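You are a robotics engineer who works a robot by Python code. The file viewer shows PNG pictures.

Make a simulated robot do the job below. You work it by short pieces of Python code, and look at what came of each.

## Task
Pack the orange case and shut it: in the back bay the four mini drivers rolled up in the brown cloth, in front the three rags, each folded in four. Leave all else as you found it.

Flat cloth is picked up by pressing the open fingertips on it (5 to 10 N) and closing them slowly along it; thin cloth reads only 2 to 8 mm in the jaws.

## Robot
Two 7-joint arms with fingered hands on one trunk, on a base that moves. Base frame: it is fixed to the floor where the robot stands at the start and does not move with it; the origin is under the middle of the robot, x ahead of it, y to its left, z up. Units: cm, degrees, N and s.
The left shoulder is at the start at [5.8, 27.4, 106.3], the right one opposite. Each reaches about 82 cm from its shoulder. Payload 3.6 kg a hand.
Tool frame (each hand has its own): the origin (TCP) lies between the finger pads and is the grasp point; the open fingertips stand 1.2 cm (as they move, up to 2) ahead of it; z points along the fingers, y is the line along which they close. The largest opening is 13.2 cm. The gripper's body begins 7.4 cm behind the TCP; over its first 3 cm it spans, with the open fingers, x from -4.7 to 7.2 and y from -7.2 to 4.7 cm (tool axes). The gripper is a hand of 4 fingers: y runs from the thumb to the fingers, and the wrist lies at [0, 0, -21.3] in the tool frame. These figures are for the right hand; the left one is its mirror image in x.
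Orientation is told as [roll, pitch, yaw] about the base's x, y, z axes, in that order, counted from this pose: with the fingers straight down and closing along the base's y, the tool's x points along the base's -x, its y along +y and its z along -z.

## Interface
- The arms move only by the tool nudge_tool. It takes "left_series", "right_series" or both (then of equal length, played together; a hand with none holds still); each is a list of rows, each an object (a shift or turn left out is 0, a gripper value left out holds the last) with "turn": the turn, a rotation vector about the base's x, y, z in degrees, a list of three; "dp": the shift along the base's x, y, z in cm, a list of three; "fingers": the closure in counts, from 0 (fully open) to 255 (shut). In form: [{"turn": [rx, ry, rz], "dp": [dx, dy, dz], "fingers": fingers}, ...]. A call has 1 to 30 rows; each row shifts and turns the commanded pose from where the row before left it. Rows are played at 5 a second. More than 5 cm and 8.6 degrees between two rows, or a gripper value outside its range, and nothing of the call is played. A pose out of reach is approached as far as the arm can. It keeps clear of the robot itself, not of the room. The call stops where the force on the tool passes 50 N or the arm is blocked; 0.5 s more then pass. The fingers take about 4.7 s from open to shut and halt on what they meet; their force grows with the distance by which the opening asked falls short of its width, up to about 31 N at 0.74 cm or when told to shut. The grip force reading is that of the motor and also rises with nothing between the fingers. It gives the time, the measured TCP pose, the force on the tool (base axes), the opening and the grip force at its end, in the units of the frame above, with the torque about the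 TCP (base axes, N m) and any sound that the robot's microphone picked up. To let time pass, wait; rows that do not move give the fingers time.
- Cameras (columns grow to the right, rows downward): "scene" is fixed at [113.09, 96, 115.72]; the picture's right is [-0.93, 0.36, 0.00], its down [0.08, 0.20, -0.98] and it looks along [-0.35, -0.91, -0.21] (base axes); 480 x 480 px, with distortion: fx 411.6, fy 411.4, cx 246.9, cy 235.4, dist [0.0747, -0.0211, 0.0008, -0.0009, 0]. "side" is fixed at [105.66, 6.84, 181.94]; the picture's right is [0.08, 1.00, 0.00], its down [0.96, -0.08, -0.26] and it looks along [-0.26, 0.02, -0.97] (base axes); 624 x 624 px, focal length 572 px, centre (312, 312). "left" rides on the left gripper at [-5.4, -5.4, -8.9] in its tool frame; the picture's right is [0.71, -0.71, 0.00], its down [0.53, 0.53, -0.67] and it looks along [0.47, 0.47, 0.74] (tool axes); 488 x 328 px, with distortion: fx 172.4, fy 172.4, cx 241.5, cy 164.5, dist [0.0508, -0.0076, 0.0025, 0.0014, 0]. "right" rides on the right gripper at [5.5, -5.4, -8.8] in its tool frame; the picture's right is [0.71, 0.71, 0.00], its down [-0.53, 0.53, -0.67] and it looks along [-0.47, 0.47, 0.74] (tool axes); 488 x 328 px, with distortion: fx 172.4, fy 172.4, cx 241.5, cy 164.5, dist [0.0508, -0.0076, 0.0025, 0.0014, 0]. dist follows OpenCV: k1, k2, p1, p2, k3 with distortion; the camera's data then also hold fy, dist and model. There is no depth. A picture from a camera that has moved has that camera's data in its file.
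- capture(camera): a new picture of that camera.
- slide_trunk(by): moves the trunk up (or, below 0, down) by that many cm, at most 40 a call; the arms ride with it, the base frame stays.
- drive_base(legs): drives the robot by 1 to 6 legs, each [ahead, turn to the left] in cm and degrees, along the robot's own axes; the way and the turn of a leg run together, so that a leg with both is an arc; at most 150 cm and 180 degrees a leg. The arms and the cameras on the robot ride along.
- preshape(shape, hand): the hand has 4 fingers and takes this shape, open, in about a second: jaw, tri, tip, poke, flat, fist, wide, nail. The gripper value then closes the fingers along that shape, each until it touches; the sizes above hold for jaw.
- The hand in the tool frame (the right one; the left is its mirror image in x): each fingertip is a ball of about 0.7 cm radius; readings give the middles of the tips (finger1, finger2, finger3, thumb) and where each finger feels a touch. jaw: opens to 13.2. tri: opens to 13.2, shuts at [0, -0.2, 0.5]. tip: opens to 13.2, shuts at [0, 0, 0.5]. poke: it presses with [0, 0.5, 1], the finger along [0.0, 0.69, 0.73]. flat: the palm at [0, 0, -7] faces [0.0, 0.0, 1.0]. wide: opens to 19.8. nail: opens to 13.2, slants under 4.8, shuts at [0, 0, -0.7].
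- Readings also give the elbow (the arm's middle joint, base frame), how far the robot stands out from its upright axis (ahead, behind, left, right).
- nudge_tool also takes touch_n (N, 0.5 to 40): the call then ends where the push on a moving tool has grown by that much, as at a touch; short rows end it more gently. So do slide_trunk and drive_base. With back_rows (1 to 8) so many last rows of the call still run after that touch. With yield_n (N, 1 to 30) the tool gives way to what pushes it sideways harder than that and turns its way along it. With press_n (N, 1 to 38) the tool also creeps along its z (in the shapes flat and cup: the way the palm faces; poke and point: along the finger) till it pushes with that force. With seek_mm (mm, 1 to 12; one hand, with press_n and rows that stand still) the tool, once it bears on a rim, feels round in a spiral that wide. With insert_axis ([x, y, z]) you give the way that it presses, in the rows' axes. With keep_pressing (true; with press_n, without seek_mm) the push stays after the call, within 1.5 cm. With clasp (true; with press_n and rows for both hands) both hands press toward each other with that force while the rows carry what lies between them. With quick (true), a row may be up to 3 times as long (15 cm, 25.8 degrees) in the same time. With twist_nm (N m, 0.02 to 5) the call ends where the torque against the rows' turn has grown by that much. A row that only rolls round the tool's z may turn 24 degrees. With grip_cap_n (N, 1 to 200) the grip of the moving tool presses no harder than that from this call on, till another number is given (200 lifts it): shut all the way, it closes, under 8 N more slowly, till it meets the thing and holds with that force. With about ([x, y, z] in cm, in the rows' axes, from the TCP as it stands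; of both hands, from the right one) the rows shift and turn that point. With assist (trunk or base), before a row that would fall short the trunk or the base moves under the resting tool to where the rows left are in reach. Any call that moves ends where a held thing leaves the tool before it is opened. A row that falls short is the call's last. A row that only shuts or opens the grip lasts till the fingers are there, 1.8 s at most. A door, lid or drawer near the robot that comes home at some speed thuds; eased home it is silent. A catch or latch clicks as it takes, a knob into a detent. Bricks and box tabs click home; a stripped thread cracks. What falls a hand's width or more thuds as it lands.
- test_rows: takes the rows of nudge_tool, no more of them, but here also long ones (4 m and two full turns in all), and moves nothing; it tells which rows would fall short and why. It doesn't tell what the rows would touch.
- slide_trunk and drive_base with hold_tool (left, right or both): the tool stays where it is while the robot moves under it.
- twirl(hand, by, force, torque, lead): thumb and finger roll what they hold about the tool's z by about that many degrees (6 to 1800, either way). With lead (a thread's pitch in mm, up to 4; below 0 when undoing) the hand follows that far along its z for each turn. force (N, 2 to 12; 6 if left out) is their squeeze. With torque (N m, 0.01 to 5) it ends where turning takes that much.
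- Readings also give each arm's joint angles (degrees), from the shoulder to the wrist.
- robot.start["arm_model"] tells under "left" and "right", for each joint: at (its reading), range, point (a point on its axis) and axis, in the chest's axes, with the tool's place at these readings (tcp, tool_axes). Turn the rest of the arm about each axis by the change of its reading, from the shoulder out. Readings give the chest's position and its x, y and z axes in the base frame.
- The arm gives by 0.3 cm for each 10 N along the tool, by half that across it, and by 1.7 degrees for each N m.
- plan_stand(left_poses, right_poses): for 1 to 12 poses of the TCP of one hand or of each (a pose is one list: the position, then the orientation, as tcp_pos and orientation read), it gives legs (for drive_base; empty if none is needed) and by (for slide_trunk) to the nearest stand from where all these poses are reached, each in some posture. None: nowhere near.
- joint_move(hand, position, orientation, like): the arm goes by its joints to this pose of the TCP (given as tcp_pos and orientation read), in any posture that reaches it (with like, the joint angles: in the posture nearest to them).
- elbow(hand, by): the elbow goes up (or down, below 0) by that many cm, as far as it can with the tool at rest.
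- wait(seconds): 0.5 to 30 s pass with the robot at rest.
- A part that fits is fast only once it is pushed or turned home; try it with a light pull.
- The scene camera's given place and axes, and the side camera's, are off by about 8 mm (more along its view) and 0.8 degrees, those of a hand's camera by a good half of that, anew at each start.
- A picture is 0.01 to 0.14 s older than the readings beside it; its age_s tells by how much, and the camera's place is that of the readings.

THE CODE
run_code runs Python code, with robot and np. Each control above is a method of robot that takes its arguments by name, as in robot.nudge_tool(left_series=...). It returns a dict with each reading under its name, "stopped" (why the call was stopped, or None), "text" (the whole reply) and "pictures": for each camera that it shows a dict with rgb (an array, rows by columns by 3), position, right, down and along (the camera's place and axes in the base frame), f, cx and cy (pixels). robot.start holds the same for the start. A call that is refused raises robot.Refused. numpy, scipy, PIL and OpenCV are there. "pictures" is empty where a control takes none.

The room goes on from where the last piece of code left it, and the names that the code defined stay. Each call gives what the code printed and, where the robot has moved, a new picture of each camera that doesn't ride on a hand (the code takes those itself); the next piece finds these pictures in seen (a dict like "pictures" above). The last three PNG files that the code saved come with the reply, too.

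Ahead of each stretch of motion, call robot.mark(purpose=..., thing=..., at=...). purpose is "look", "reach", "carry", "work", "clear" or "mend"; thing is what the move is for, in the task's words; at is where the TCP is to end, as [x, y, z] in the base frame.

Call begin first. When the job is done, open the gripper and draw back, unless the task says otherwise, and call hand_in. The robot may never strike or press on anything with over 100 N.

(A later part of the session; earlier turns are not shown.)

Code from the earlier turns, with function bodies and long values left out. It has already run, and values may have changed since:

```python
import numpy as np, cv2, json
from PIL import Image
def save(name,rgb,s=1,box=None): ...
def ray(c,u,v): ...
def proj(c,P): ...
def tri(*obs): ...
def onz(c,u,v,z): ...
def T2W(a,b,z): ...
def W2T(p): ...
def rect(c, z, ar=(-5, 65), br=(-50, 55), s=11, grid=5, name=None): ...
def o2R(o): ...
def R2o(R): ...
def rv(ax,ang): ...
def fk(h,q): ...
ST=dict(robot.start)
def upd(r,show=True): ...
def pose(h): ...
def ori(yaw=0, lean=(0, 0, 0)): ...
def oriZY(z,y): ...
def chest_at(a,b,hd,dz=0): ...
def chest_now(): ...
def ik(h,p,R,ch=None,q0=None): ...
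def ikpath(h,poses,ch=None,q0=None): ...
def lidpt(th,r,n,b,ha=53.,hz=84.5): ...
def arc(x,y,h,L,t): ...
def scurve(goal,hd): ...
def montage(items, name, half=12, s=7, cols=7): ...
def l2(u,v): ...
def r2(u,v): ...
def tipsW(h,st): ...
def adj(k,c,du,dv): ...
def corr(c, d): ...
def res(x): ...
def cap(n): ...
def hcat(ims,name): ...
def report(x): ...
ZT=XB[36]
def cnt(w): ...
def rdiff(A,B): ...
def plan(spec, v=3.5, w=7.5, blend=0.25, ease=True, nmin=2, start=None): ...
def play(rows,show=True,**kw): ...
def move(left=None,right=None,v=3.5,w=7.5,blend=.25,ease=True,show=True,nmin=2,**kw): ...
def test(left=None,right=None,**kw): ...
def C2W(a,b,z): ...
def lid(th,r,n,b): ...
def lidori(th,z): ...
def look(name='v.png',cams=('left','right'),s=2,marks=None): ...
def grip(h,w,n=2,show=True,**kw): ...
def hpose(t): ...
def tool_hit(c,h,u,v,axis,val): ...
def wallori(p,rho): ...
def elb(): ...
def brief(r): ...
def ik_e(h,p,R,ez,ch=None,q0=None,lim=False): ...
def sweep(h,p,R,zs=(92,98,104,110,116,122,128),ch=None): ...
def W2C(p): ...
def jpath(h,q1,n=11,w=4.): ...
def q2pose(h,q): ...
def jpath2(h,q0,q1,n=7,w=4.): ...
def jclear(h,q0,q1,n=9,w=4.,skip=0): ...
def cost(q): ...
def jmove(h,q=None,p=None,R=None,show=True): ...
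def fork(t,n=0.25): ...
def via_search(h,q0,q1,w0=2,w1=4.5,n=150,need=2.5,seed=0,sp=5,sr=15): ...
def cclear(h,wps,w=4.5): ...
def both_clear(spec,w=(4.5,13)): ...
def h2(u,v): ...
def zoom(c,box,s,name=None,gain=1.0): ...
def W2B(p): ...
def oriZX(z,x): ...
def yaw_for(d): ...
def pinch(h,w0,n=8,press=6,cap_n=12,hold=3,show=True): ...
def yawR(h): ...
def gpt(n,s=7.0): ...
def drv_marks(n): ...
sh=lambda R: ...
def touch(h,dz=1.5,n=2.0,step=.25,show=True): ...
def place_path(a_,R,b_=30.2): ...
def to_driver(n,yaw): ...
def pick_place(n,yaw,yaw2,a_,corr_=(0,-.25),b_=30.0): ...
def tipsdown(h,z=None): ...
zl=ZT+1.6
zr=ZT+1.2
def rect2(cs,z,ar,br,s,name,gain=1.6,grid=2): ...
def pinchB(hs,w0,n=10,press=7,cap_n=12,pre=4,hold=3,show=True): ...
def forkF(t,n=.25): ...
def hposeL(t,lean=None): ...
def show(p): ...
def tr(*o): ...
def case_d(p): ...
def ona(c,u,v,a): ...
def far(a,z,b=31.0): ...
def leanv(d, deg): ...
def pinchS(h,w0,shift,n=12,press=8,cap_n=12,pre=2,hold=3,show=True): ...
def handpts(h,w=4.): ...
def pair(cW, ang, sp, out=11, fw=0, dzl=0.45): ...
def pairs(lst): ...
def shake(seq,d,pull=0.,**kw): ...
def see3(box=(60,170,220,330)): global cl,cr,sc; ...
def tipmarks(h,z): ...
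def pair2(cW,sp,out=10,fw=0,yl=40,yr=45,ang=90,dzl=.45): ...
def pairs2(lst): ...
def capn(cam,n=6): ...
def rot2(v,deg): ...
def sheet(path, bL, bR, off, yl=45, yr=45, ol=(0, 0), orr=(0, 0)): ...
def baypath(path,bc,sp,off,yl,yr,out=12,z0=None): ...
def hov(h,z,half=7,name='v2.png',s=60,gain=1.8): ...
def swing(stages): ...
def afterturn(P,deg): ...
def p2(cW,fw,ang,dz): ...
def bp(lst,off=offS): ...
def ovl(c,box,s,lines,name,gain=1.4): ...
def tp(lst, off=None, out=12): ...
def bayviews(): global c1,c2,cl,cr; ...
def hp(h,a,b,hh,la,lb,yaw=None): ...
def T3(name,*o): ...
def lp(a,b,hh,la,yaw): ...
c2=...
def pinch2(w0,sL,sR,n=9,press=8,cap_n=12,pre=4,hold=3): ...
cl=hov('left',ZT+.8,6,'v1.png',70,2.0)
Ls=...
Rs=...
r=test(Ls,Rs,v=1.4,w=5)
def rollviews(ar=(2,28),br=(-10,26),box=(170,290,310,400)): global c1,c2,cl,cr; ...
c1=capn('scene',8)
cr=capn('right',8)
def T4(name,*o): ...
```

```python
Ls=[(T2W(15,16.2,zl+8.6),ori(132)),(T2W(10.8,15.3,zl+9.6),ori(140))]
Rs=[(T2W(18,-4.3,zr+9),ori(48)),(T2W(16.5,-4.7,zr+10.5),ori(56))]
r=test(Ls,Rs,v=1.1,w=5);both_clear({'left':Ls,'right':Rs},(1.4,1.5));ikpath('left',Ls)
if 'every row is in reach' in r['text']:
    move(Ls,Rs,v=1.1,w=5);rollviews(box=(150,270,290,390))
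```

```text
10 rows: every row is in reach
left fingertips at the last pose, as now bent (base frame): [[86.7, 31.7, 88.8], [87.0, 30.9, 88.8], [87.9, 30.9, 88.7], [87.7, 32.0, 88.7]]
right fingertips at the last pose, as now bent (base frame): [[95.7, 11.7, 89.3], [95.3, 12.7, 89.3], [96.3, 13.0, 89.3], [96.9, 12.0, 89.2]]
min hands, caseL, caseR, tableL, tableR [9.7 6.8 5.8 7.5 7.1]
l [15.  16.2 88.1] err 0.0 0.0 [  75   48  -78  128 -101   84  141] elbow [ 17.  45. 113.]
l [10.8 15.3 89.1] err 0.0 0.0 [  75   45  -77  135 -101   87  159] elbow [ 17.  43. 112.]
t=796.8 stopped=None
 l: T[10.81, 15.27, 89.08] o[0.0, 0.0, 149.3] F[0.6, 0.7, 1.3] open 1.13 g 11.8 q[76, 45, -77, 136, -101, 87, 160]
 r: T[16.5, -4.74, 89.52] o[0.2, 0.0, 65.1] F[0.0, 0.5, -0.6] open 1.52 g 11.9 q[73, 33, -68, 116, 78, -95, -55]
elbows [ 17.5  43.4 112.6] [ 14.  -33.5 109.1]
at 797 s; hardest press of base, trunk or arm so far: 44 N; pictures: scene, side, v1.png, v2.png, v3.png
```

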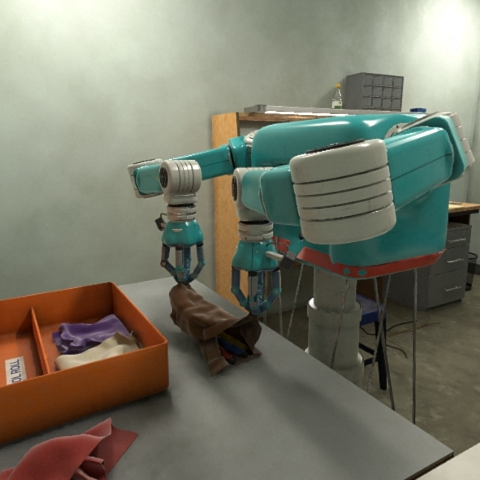

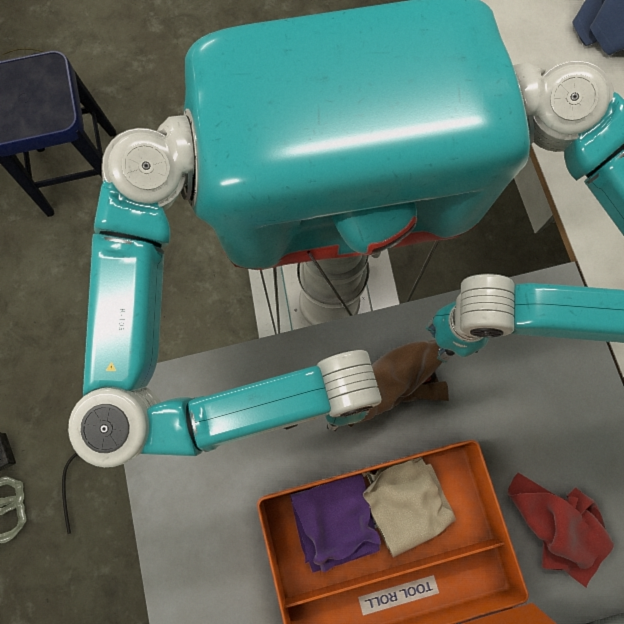

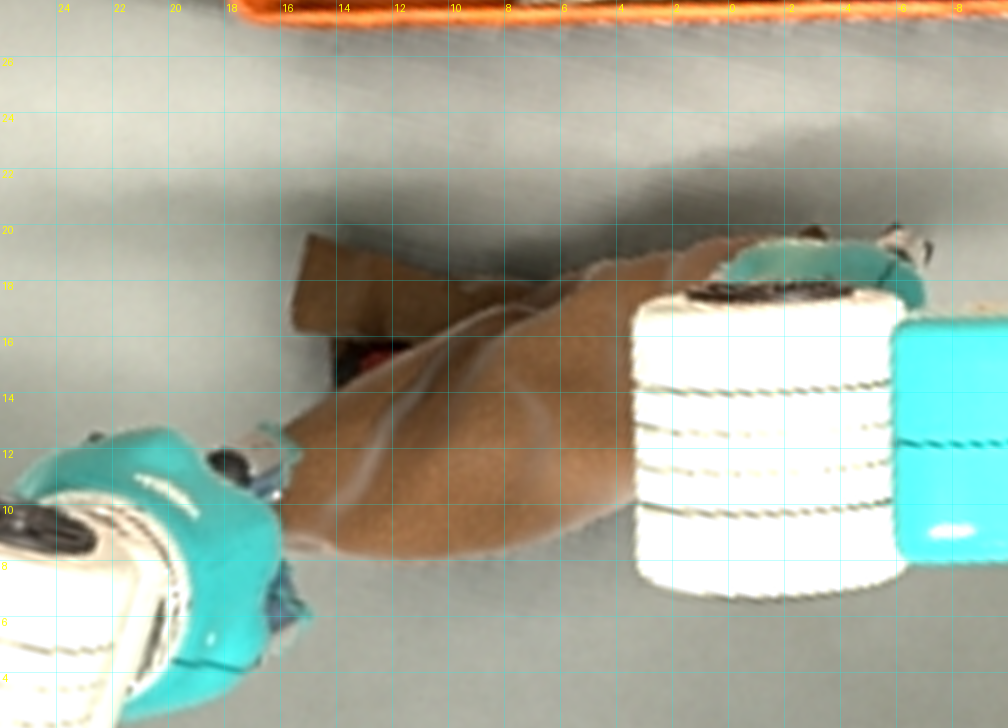

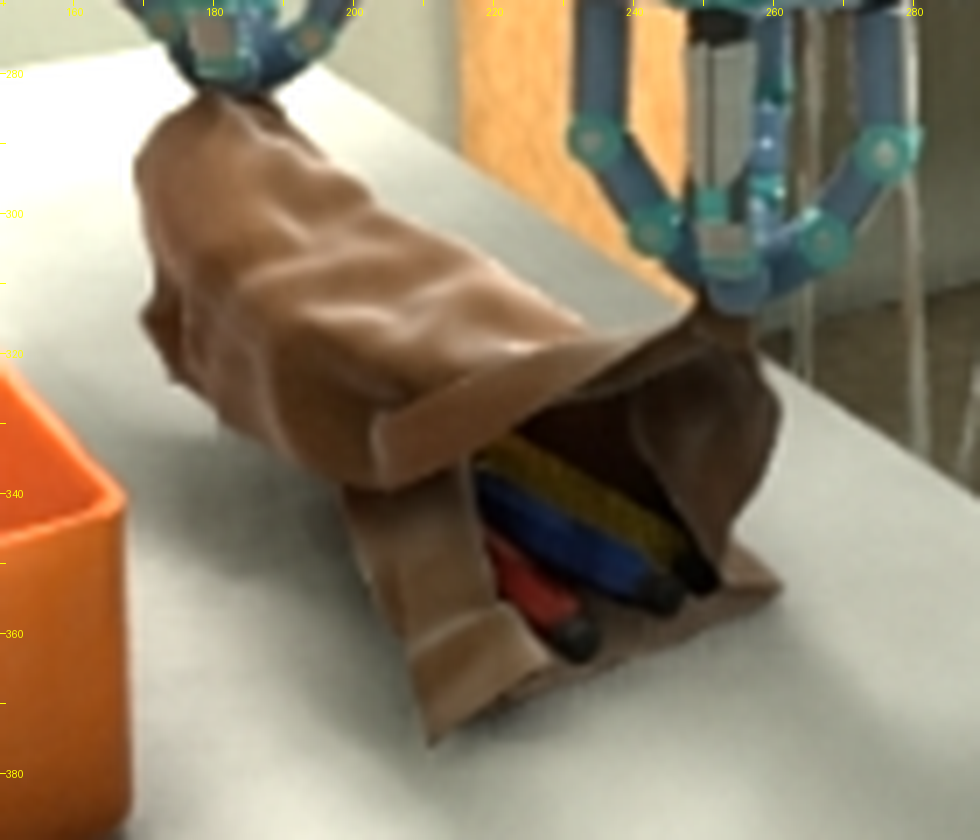

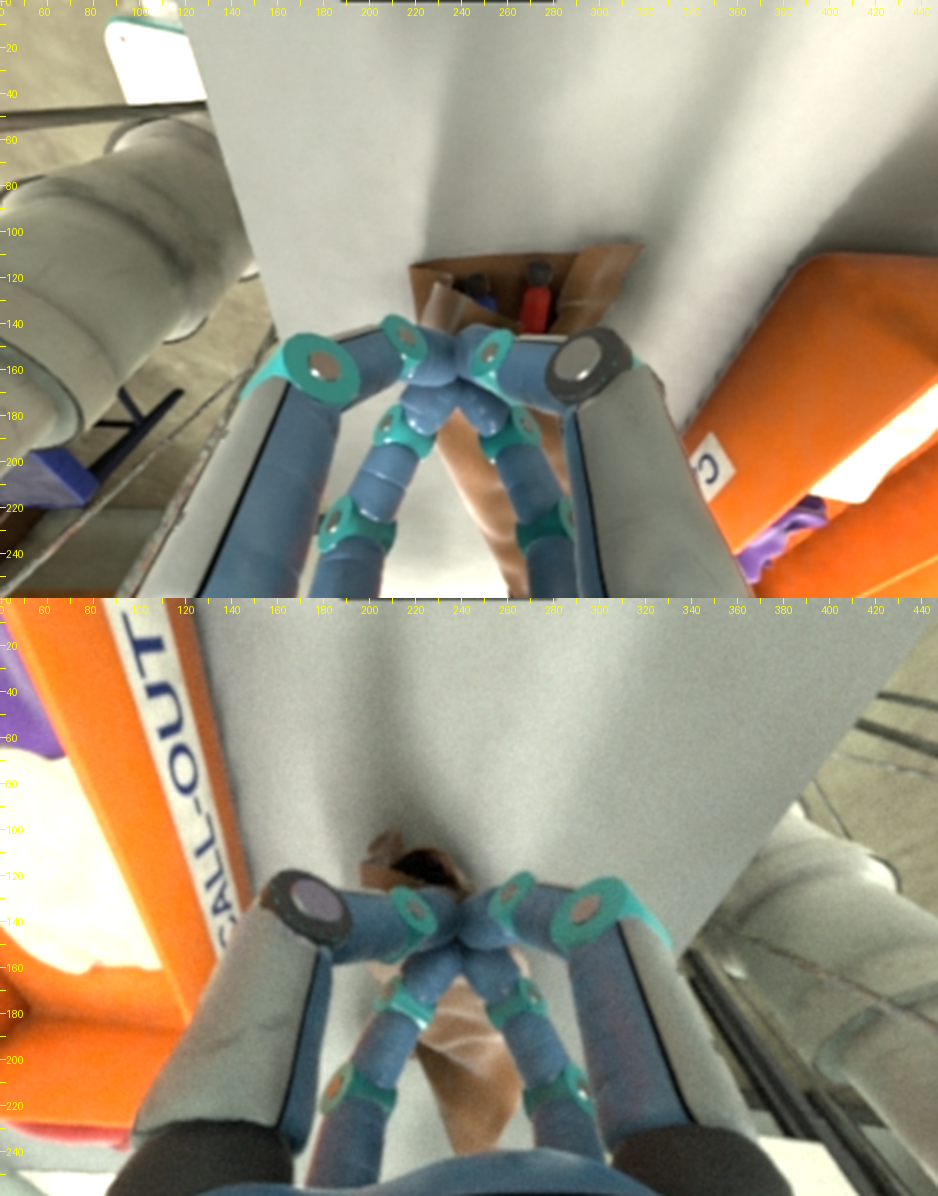

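```python
for nm,o in[('red cap',((c1,232,361),(cl,274,117))),('blue cap',((c1,244,354),(cl,247,123)))]: T4(nm,*o)
Ls=[(T2W(11.3,15.0,zl+9.6),ori(138))]
Rs=[(T2W(16.8,-1.8,zr+17),ori(56,leanv((0,-1),8)))]
r=test(Ls,Rs,v=.9,w=5)
if 'every row is in reach' in r['text']:
    robot.mark(purpose='mend',thing='mini drivers, slide them out of the twisted cloth',at=Rs[-1][0].round(1).tolist())
    move(Ls,Rs,v=.9,w=5);rollviews(box=(150,240,300,390))
```

```text
red cap [14.9 14.   0.9] [0.05, 0.05]
blue cap [11.8 13.   1. ] [0.03, 0.03]
10 rows: every row is in reach
left fingertips at the last pose, as now bent (base frame): [[87.4, 31.5, 88.8], [87.6, 30.7, 88.8], [88.4, 30.7, 88.7], [88.3, 31.8, 88.7]]
right fingertips at the last pose, as now bent (base frame): [[95.5, 14.7, 95.8], [95.1, 15.7, 95.9], [96.2, 16.0, 96.0], [96.7, 15.0, 95.7]]
t=799.5 stopped=None
 l: T[11.34, 15.03, 89.09] o[0.0, 0.3, 147.1] F[0.4, 0.8, 1.0] open 1.13 g 12.4 q[76, 45, -77, 135, -101, 87, 156]
 r: T[16.78, -1.8, 96.09] o[4.4, -6.5, 64.7] F[-0.3, 0.4, -0.9] open 1.52 g 12.4 q[77, 33, -60, 116, 85, -94, -54]
elbows [ 17.6  43.3 112.7] [ 14.7 -32.9 111.6]
at 800 s; hardest press of base, trunk or arm so far: 44 N; pictures: scene, side, v1.png, v2.png, v3.png
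```

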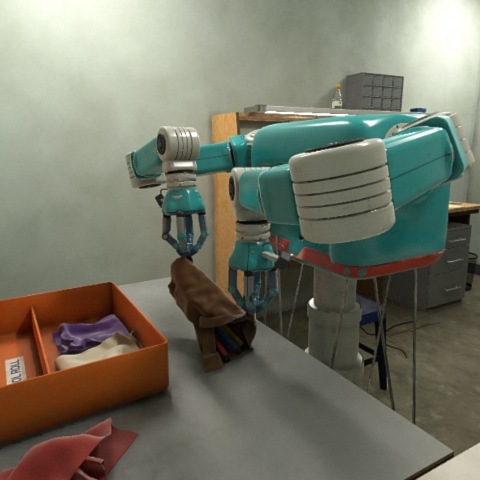

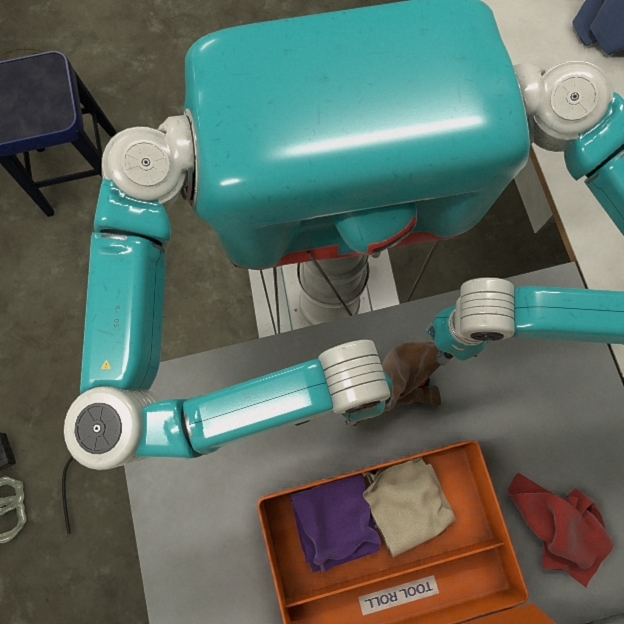

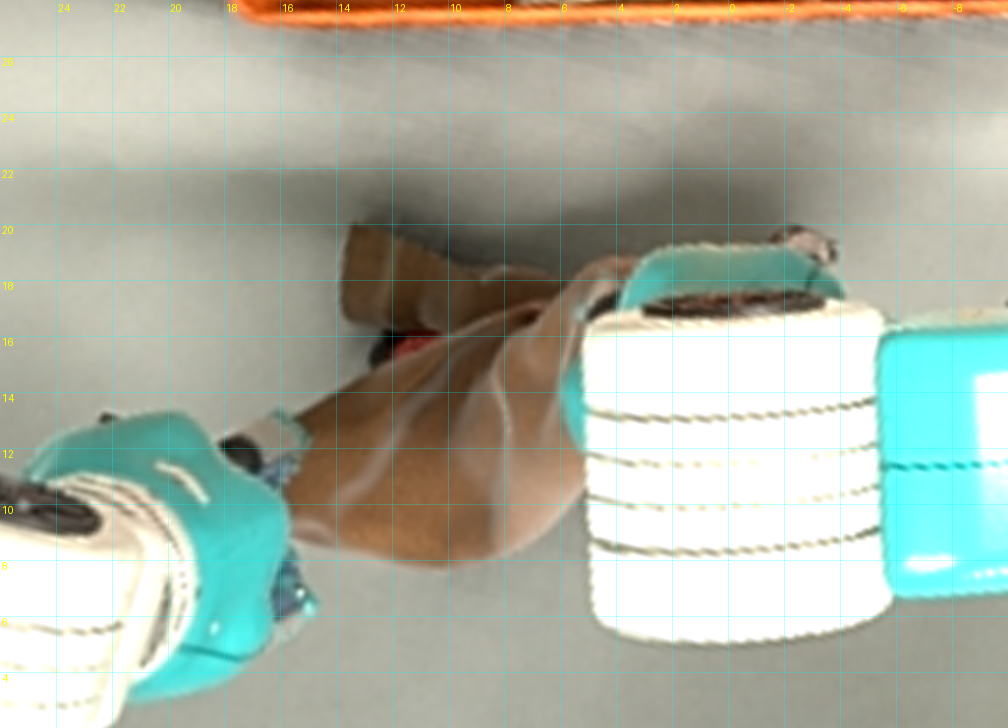

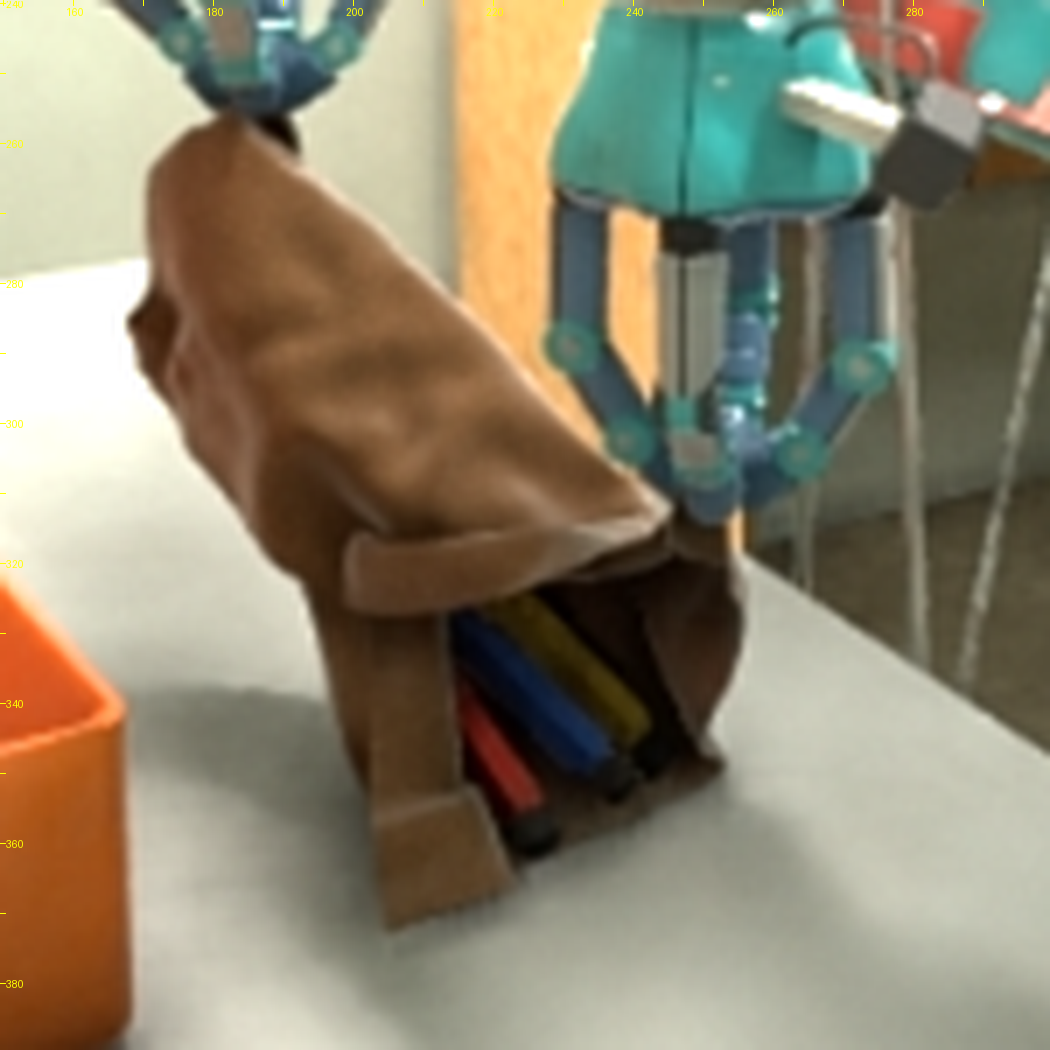

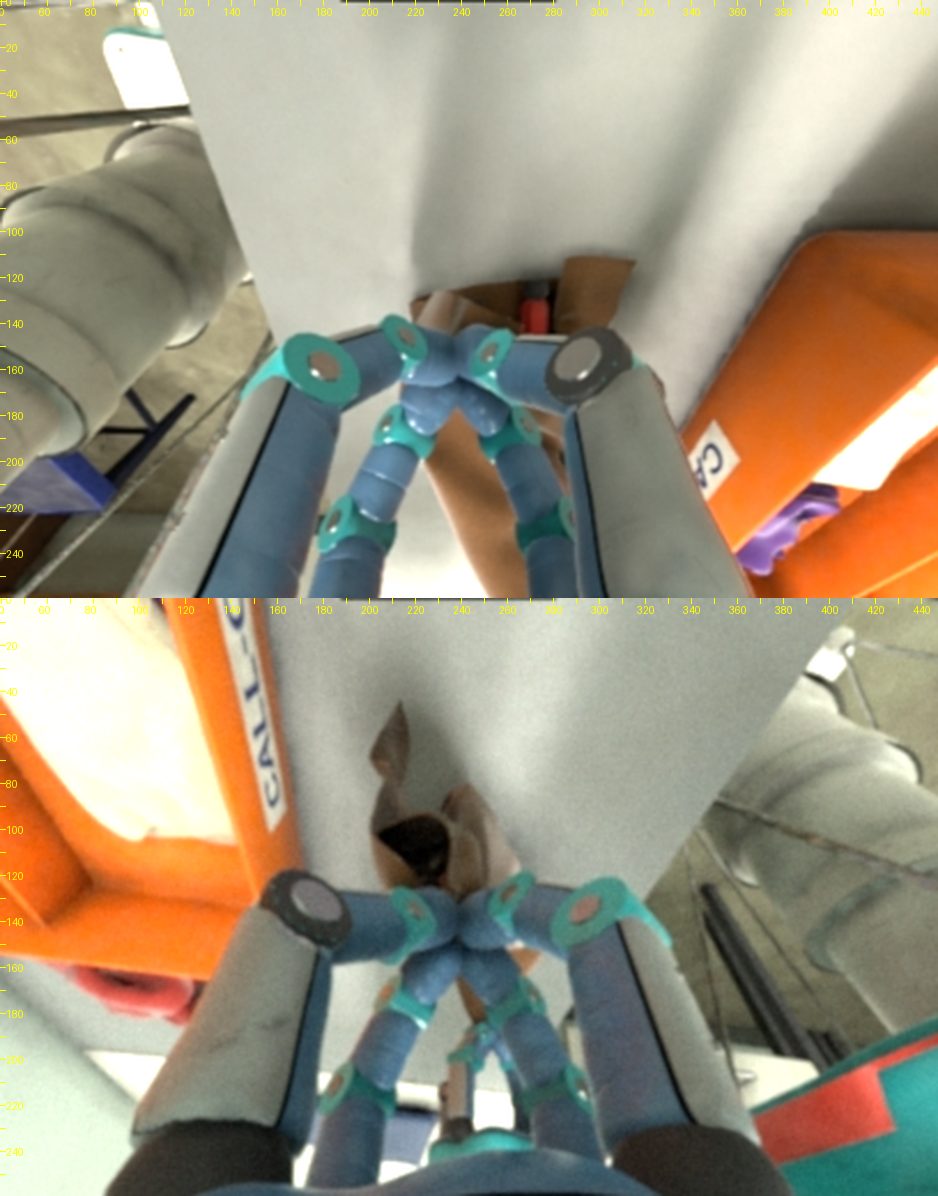

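```python
Ls=[(T2W(12,15.5,zl+10.6),ori(136,leanv((0,1),8)))]
Rs=[(T2W(16.3,1.2,zr+22),ori(56,leanv((0,-1),12)))]
r=test(Ls,Rs,v=.7,w=5);both_clear({'left':Ls,'right':Rs},(1.4,1.5))
if 'every row is in reach' in r['text']:
    move(Ls,Rs,v=.7,w=5);rollviews(box=(150,220,310,390))
```

```text
11 rows: every row is in reach
left fingertips at the last pose, as now bent (base frame): [[88.0, 32.0, 89.8], [88.2, 31.3, 89.9], [89.0, 31.2, 89.8], [88.9, 32.3, 89.6]]
right fingertips at the last pose, as now bent (base frame): [[94.6, 17.6, 100.7], [94.2, 18.6, 100.9], [95.2, 18.9, 101.0], [95.7, 18.0, 100.7]]
min hands, caseL, caseR, tableL, tableR [ 9.5 13.3 12.9 10.1 17.5]
t=802.7 stopped=None
 l: T[12.04, 15.51, 90.09] o[5.6, 5.3, 145.3] F[0.6, 0.5, 1.2] open 1.13 g 12.4 q[73, 52, -74, 137, -101, 80, 150]
 r: T[16.34, 1.21, 101.06] o[6.4, -10.0, 64.7] F[0.0, 0.2, -0.6] open 1.5 g 12.3 q[82, 30, -55, 114, 90, -95, -52]
elbows [ 15.8  47.  112.9] [ 15.5 -30.9 113.8]
at 803 s; hardest press of base, trunk or arm so far: 44 N; pictures: scene, side, v1.png, v2.png, v3.png
```

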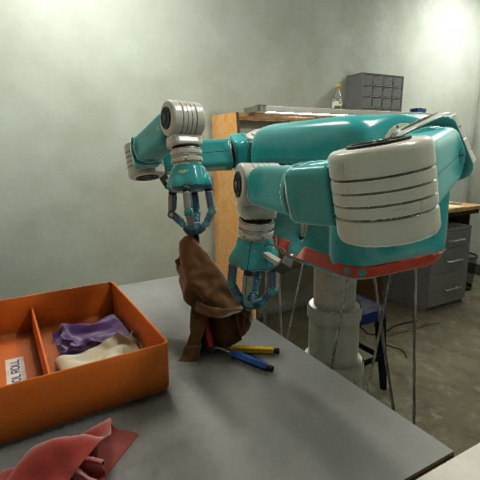

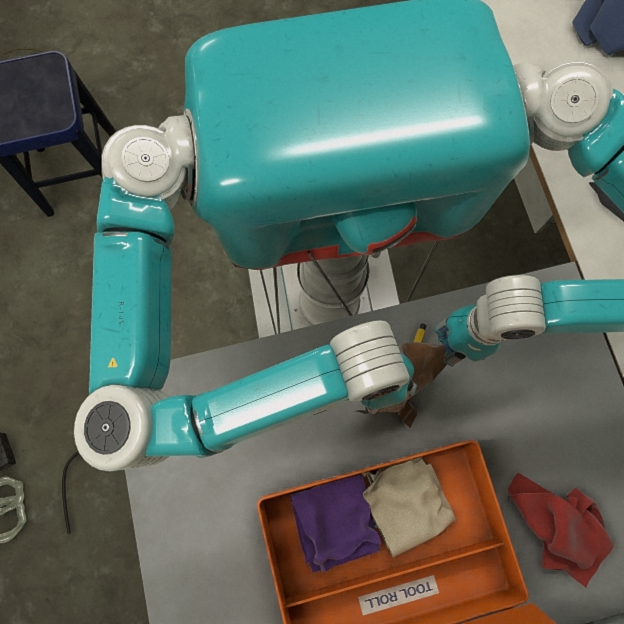

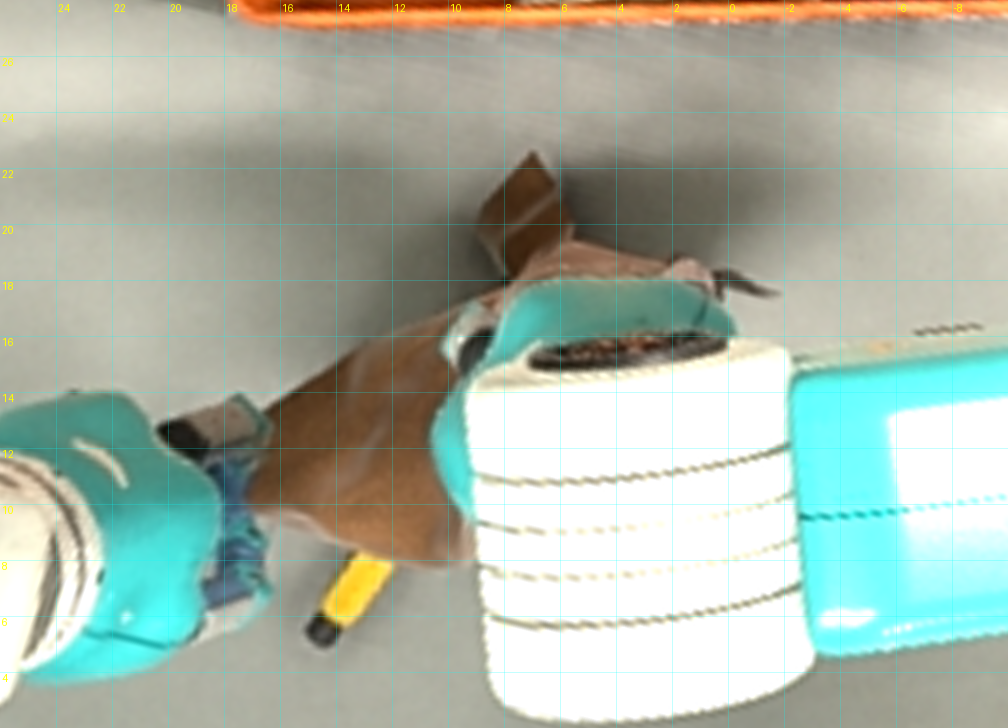

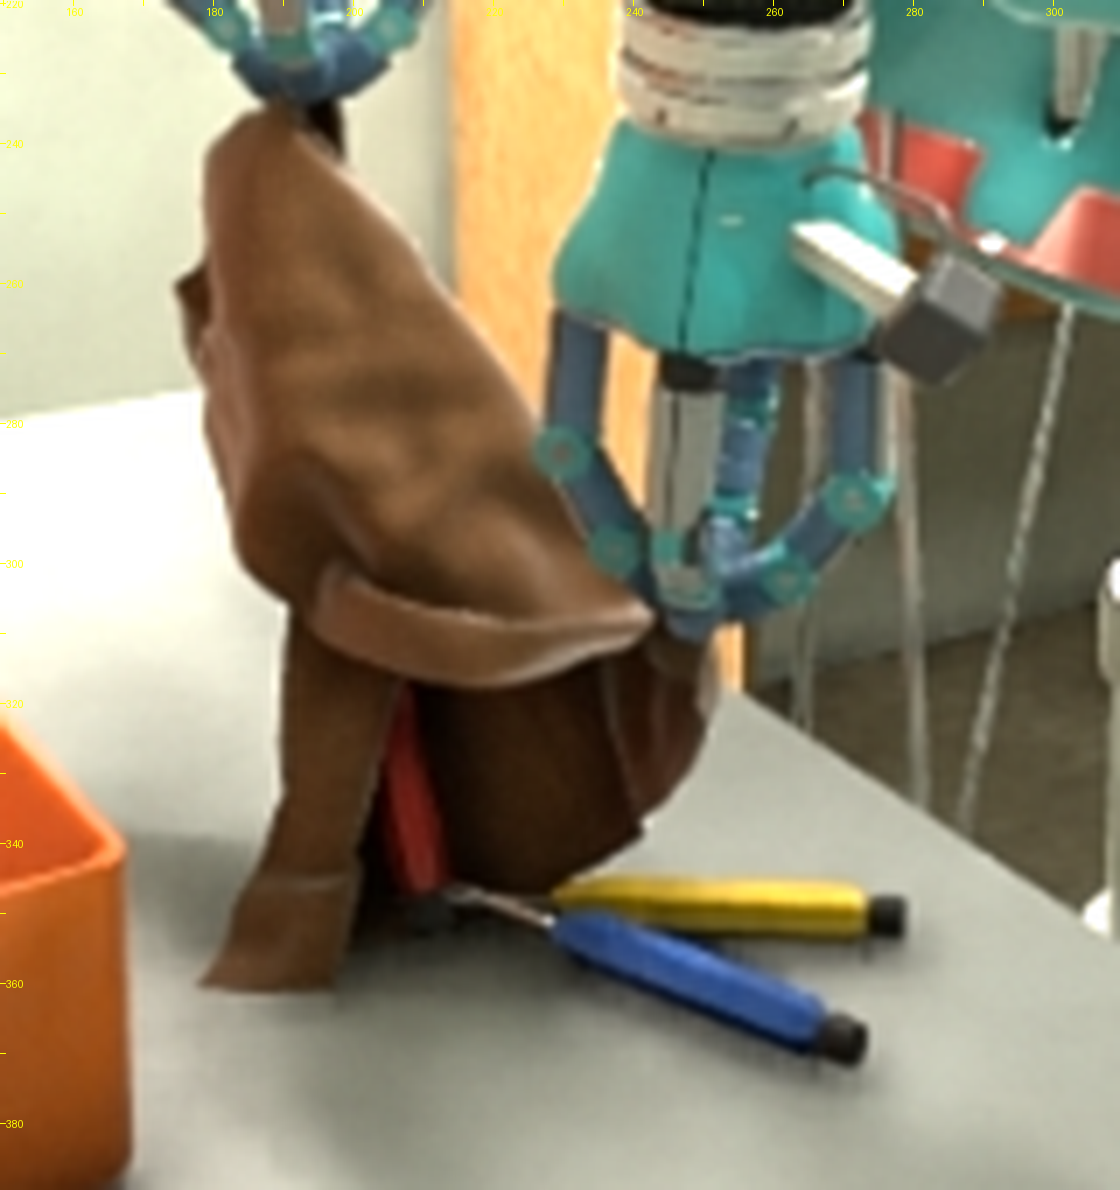

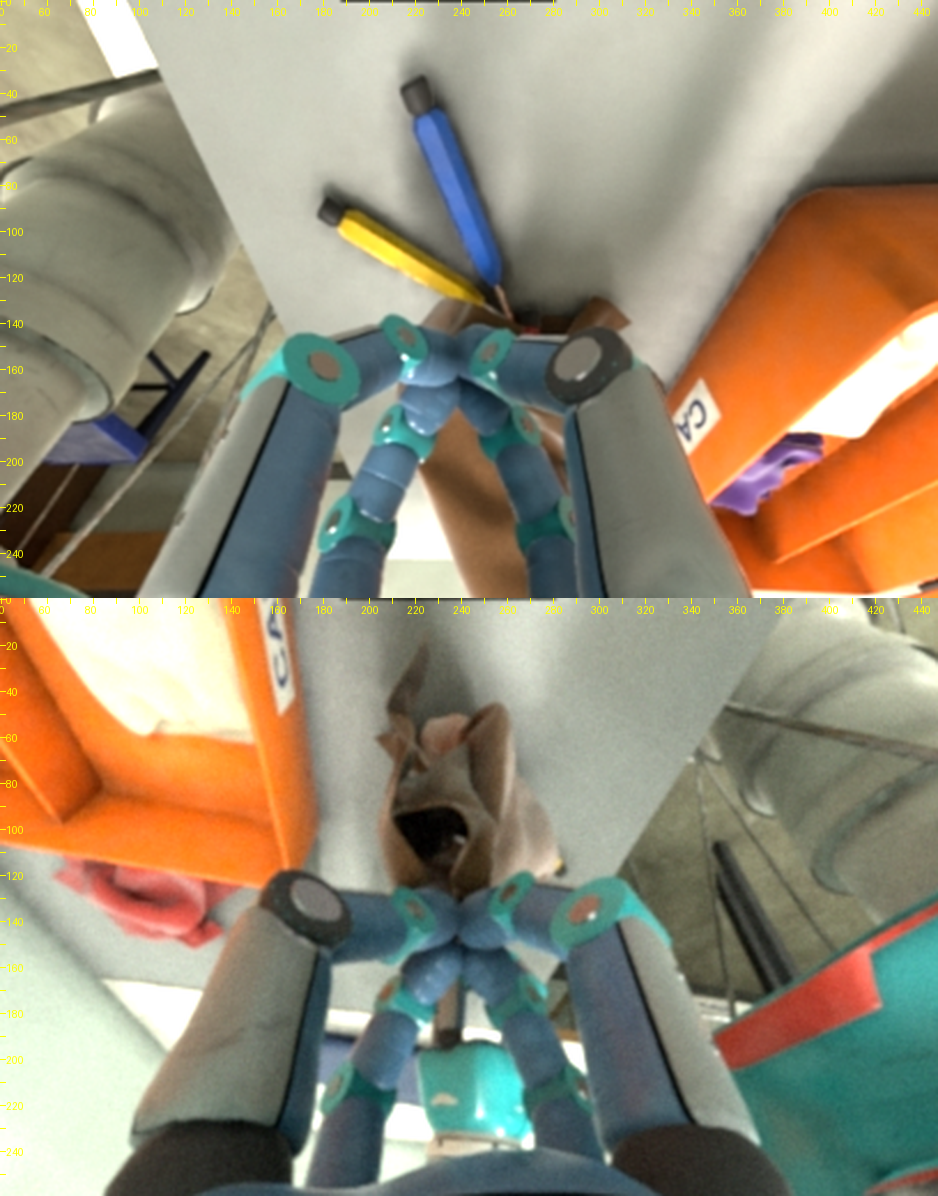

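```python
rollviews()
```

```text
at 803 s; hardest press of base, trunk or arm so far: 44 N; pictures: v1.png, v2.png, v3.png
```

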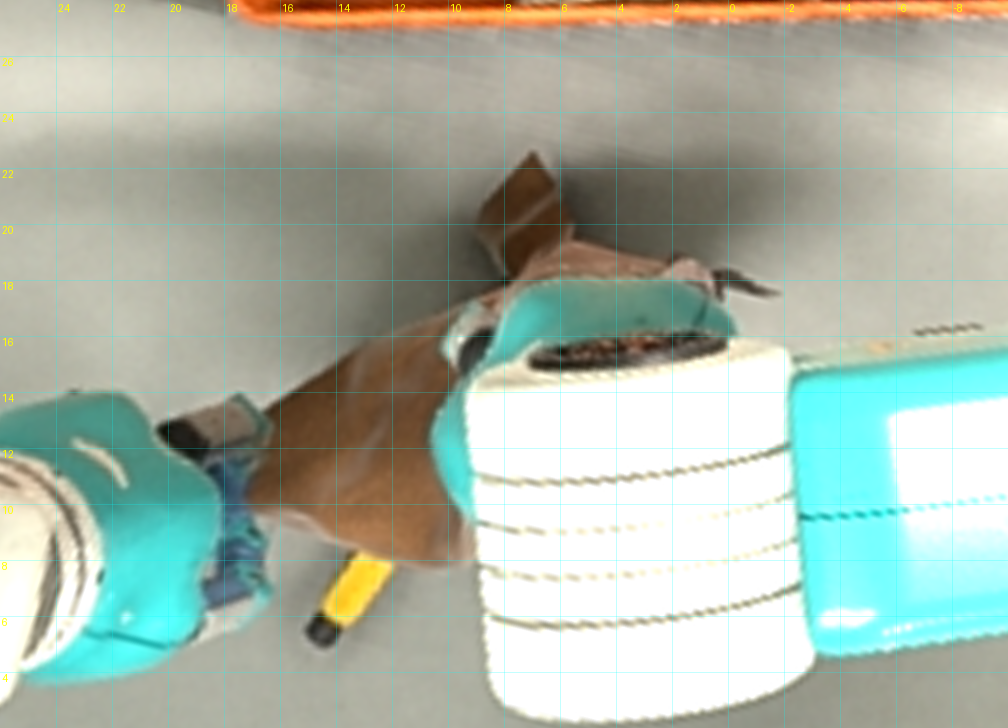

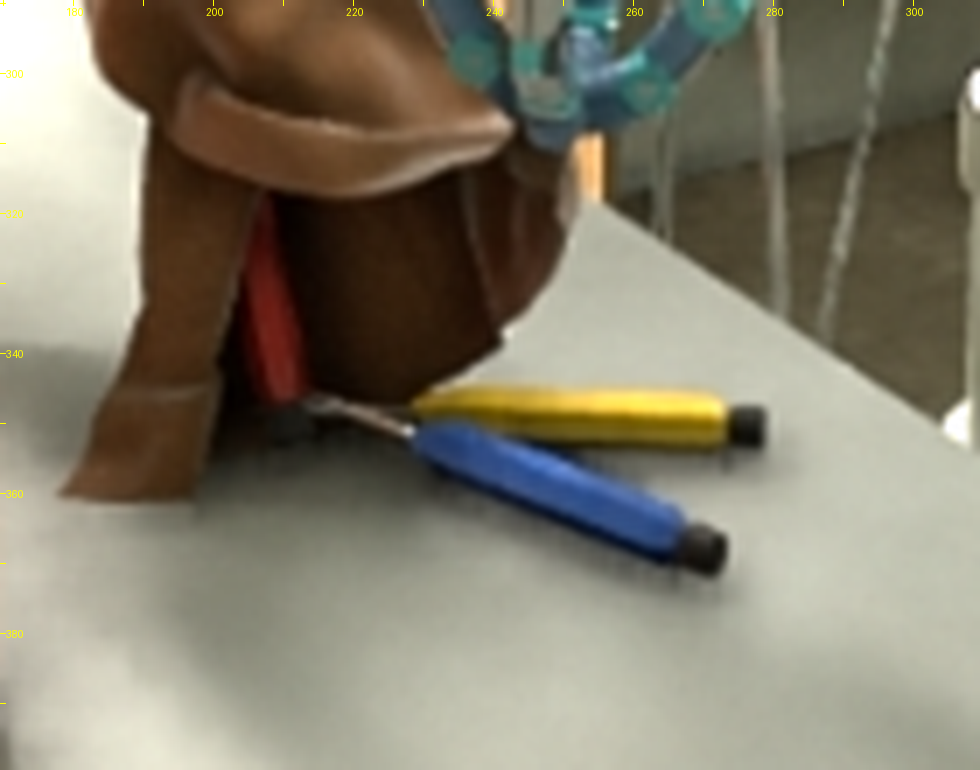

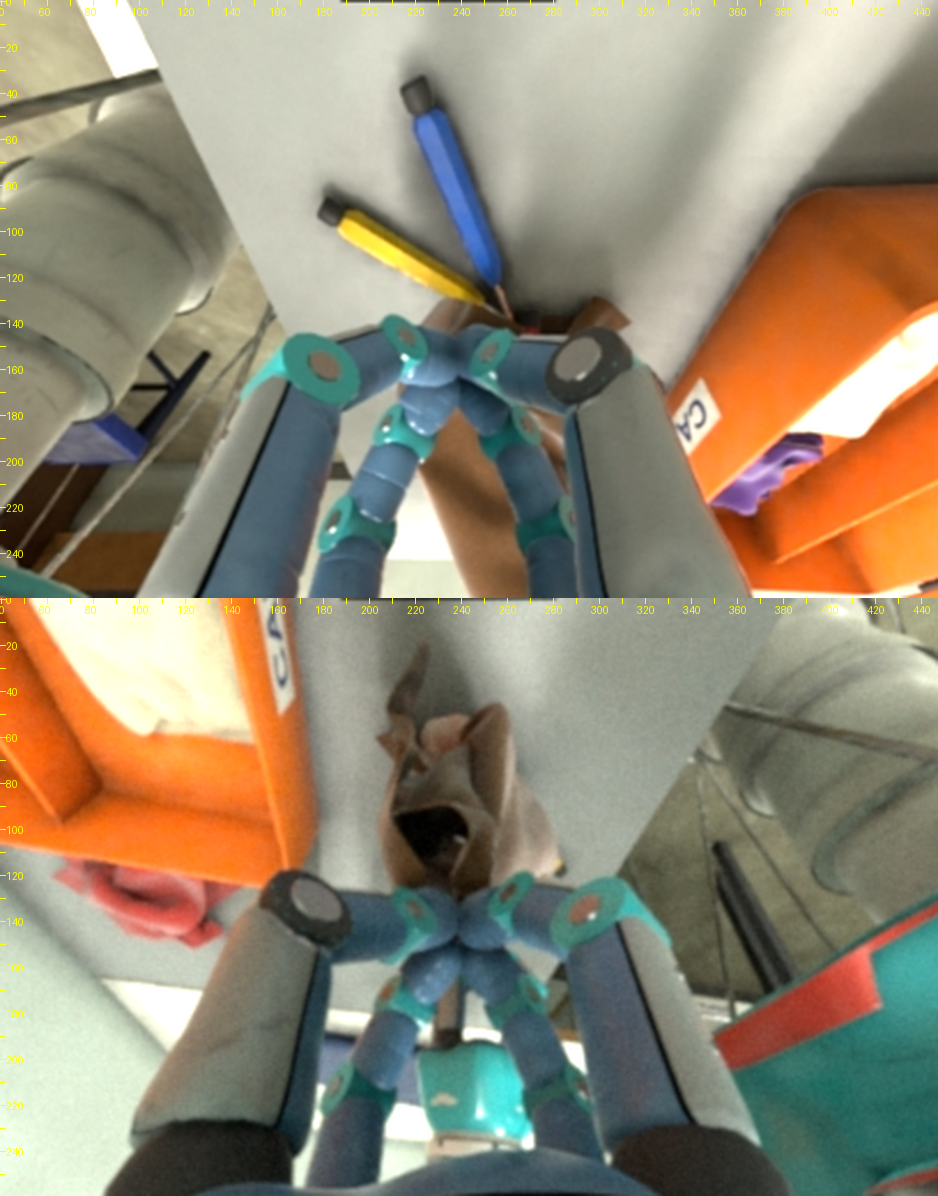

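```python
zoom(c1,(150,210,310,400),6,'v1.png',1.8)
zoom(cr,(190,10,290,130),8,'v2.png',2.5)
zoom(c2,(120,150,520,600),2.2,'v3.png',1.0)
print(ST['text'][:1500])
```

```text
time: 802.7
left_tcp_pos: [88.44, 31.72, 90.09]
left_orientation: [5.6, 5.3, 145.3]
left_force: [0.6, 0.5, 1.2]
left_wrist_torque: [-0.02, 0.09, -0.01]
left_opening: 1.13
left_grasp_force: 12.4
left_shape: jaw
left_fingertips: [[-0.65, -0.01, 0.16], [-0.01, 0.48, 0.24], [0.7, 0.02, 0.32], [-0.02, -0.83, 0.34]]
left_joint angles: [73.0, 51.9, -73.5, 137.3, -101.3, 80.5, 149.6]
left_elbow: [87.2, 63.41, 112.89]
right_tcp_pos: [94.94, 18.28, 101.06]
right_orientation: [6.4, -10.0, 64.7]
right_force: [0.0, 0.2, -0.6]
right_wrist_torque: [-0.02, -0.01, 0.0]
right_opening: 1.5
right_grasp_force: 12.3
right_shape: jaw
right_fingertips: [[0.83, 0.02, 0.19], [-0.02, 0.87, 0.18], [-0.65, -0.09, 0.21], [0.04, -0.91, 0.3]]
right_joint angles: [81.5, 30.1, -55.3, 114.0, 89.6, -94.8, -51.6]
right_elbow: [99.19, -13.51, 113.79]
left joints allow a turn about the tool's z of: [320.0, -20.0]
right joints allow a turn about the tool's z of: [220.0, -120.0]
trunk travel left (down, up): [-42.2, 25.4]
robot x, y, heading: [60.49, 15.86, 5.2]
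stands out: [42.0, 26.0, 51.0, 39.0]
chest position: [61.48, 16.04, 114.51]
chest axes: [[0.995, 0.0952, -0.0305], [-0.0952, 0.9955, 0.0], [0.0303, 0.0029, 0.9995]]
hardest press of base, trunk or arm so far: 44 N
stops so far: 1
at 803 s; hardest press of base, trunk or arm so far: 44 N; pictures: v1.png, v2.png, v3.png
```

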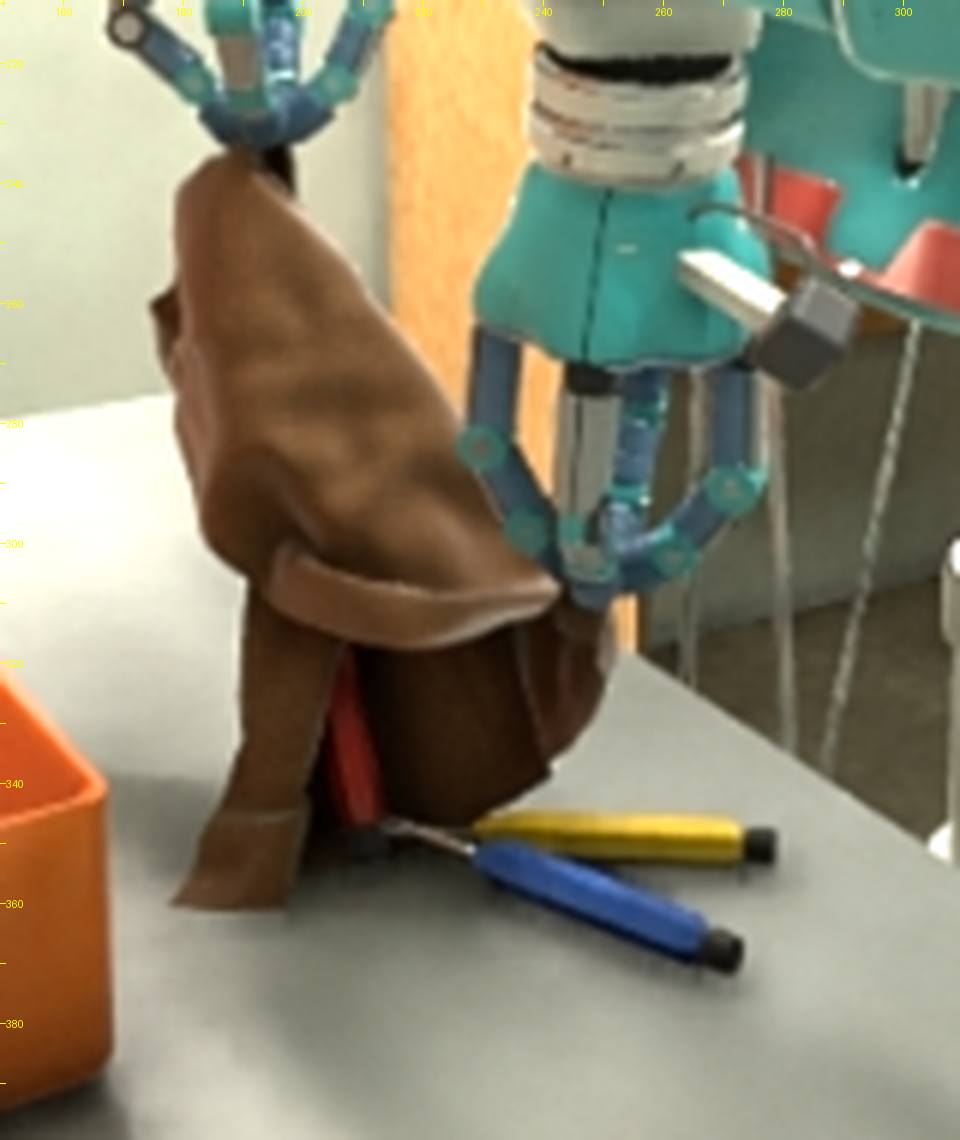

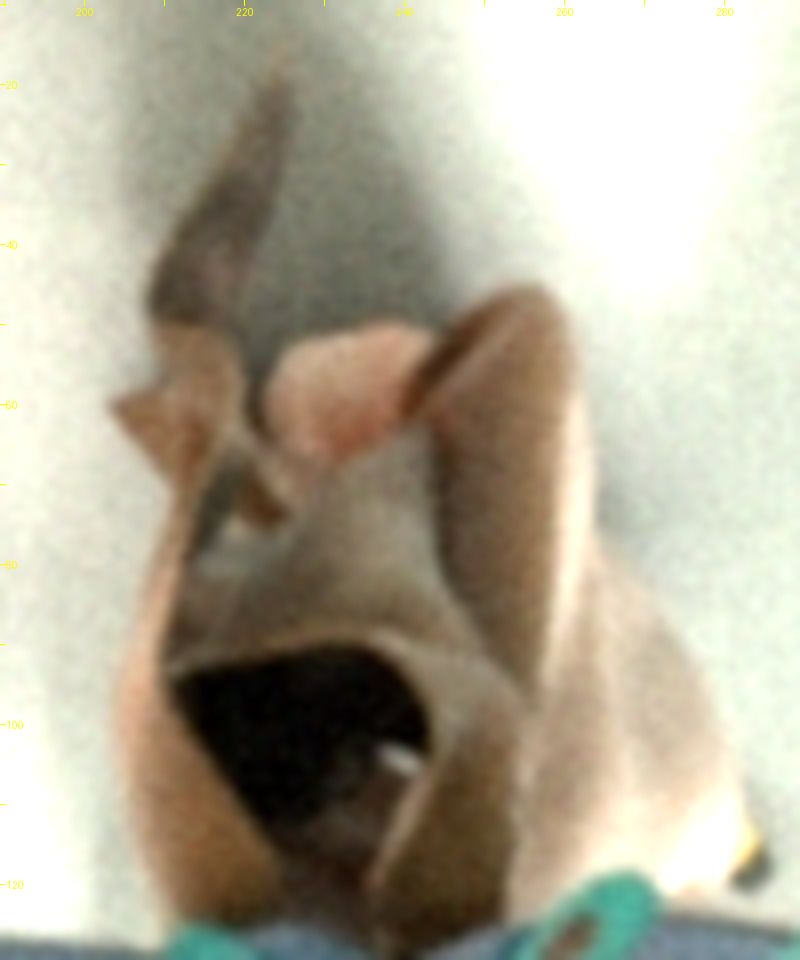

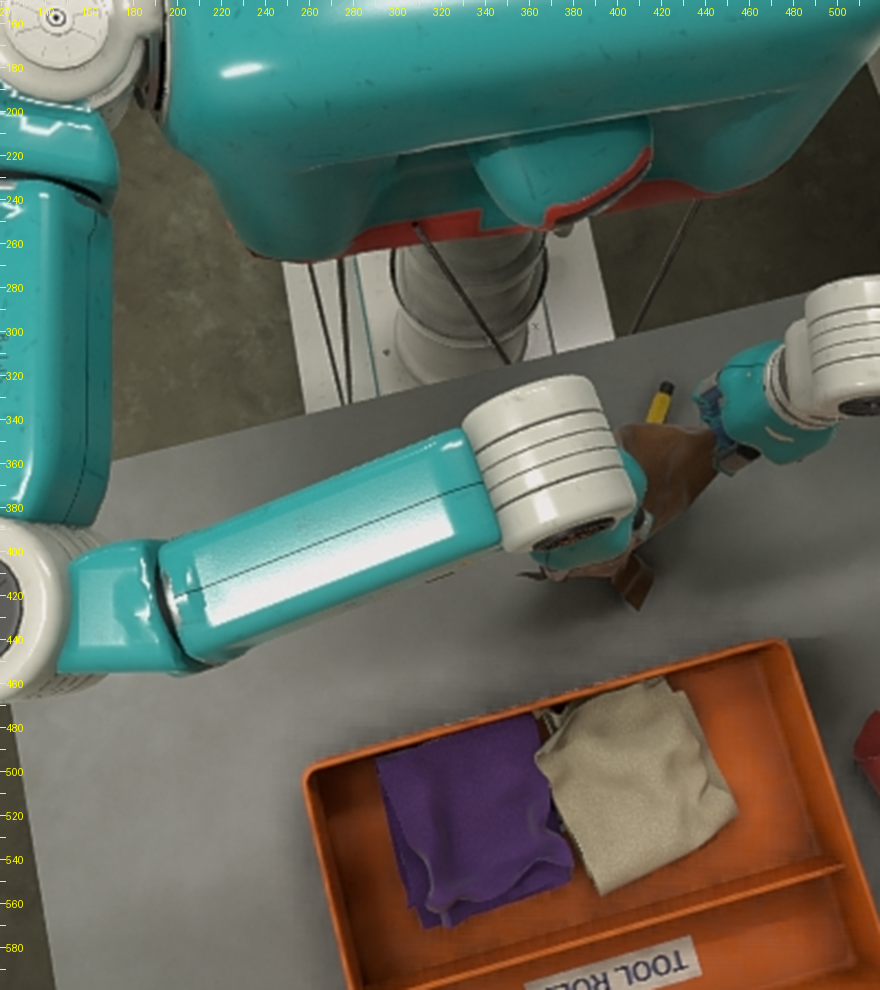

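```python
capR=onz(c1,210.5,350,ZT+.6) if True else None
print('cap',W2T(capR))
```

```text
cap [16.18720517  7.75414917 78.46186156]
at 803 s; hardest press of base, trunk or arm so far: 44 N; pictures: none, as the robot has not moved
```

```python
o,d=ray(cr,238,104)
for t in range(10,36,2):
    p=o+d*t; print(t,(W2T(p)-[0,0,ZT]).round(1),round(np.linalg.norm(p-capR),1),proj(c1,p).round(0))
print(W2T(np.array(c1['position'])))
```

```text
10 [17.1 -1.8 22.3] 23.7 [[184. 231.]]
12 [17.  -0.7 20.6] 21.7 [[187. 240.]]
14 [16.9  0.4 19. ] 19.8 [[190. 249.]]
16 [16.8  1.6 17.3] 17.8 [[193. 259.]]
18 [16.7  2.7 15.7] 15.9 [[196. 268.]]
20 [16.6  3.8 14. ] 14.0 [[199. 278.]]
22 [16.4  5.  12.4] 12.1 [[202. 287.]]
24 [16.3  6.1 10.7] 10.3 [[205. 297.]]
26 [16.2  7.2  9.1] 8.5 [[208. 307.]]
28 [16.1  8.4  7.5] 6.9 [[212. 317.]]
30 [16.   9.5  5.8] 5.5 [[215. 328.]]
32 [15.9 10.6  4.2] 4.6 [[218. 338.]]
34 [15.8 11.8  2.5] 4.5 [[222. 349.]]
[ 46.64893239  74.73206525 116.09325467]
at 803 s; hardest press of base, trunk or arm so far: 44 N; pictures: none, as the robot has not moved
```

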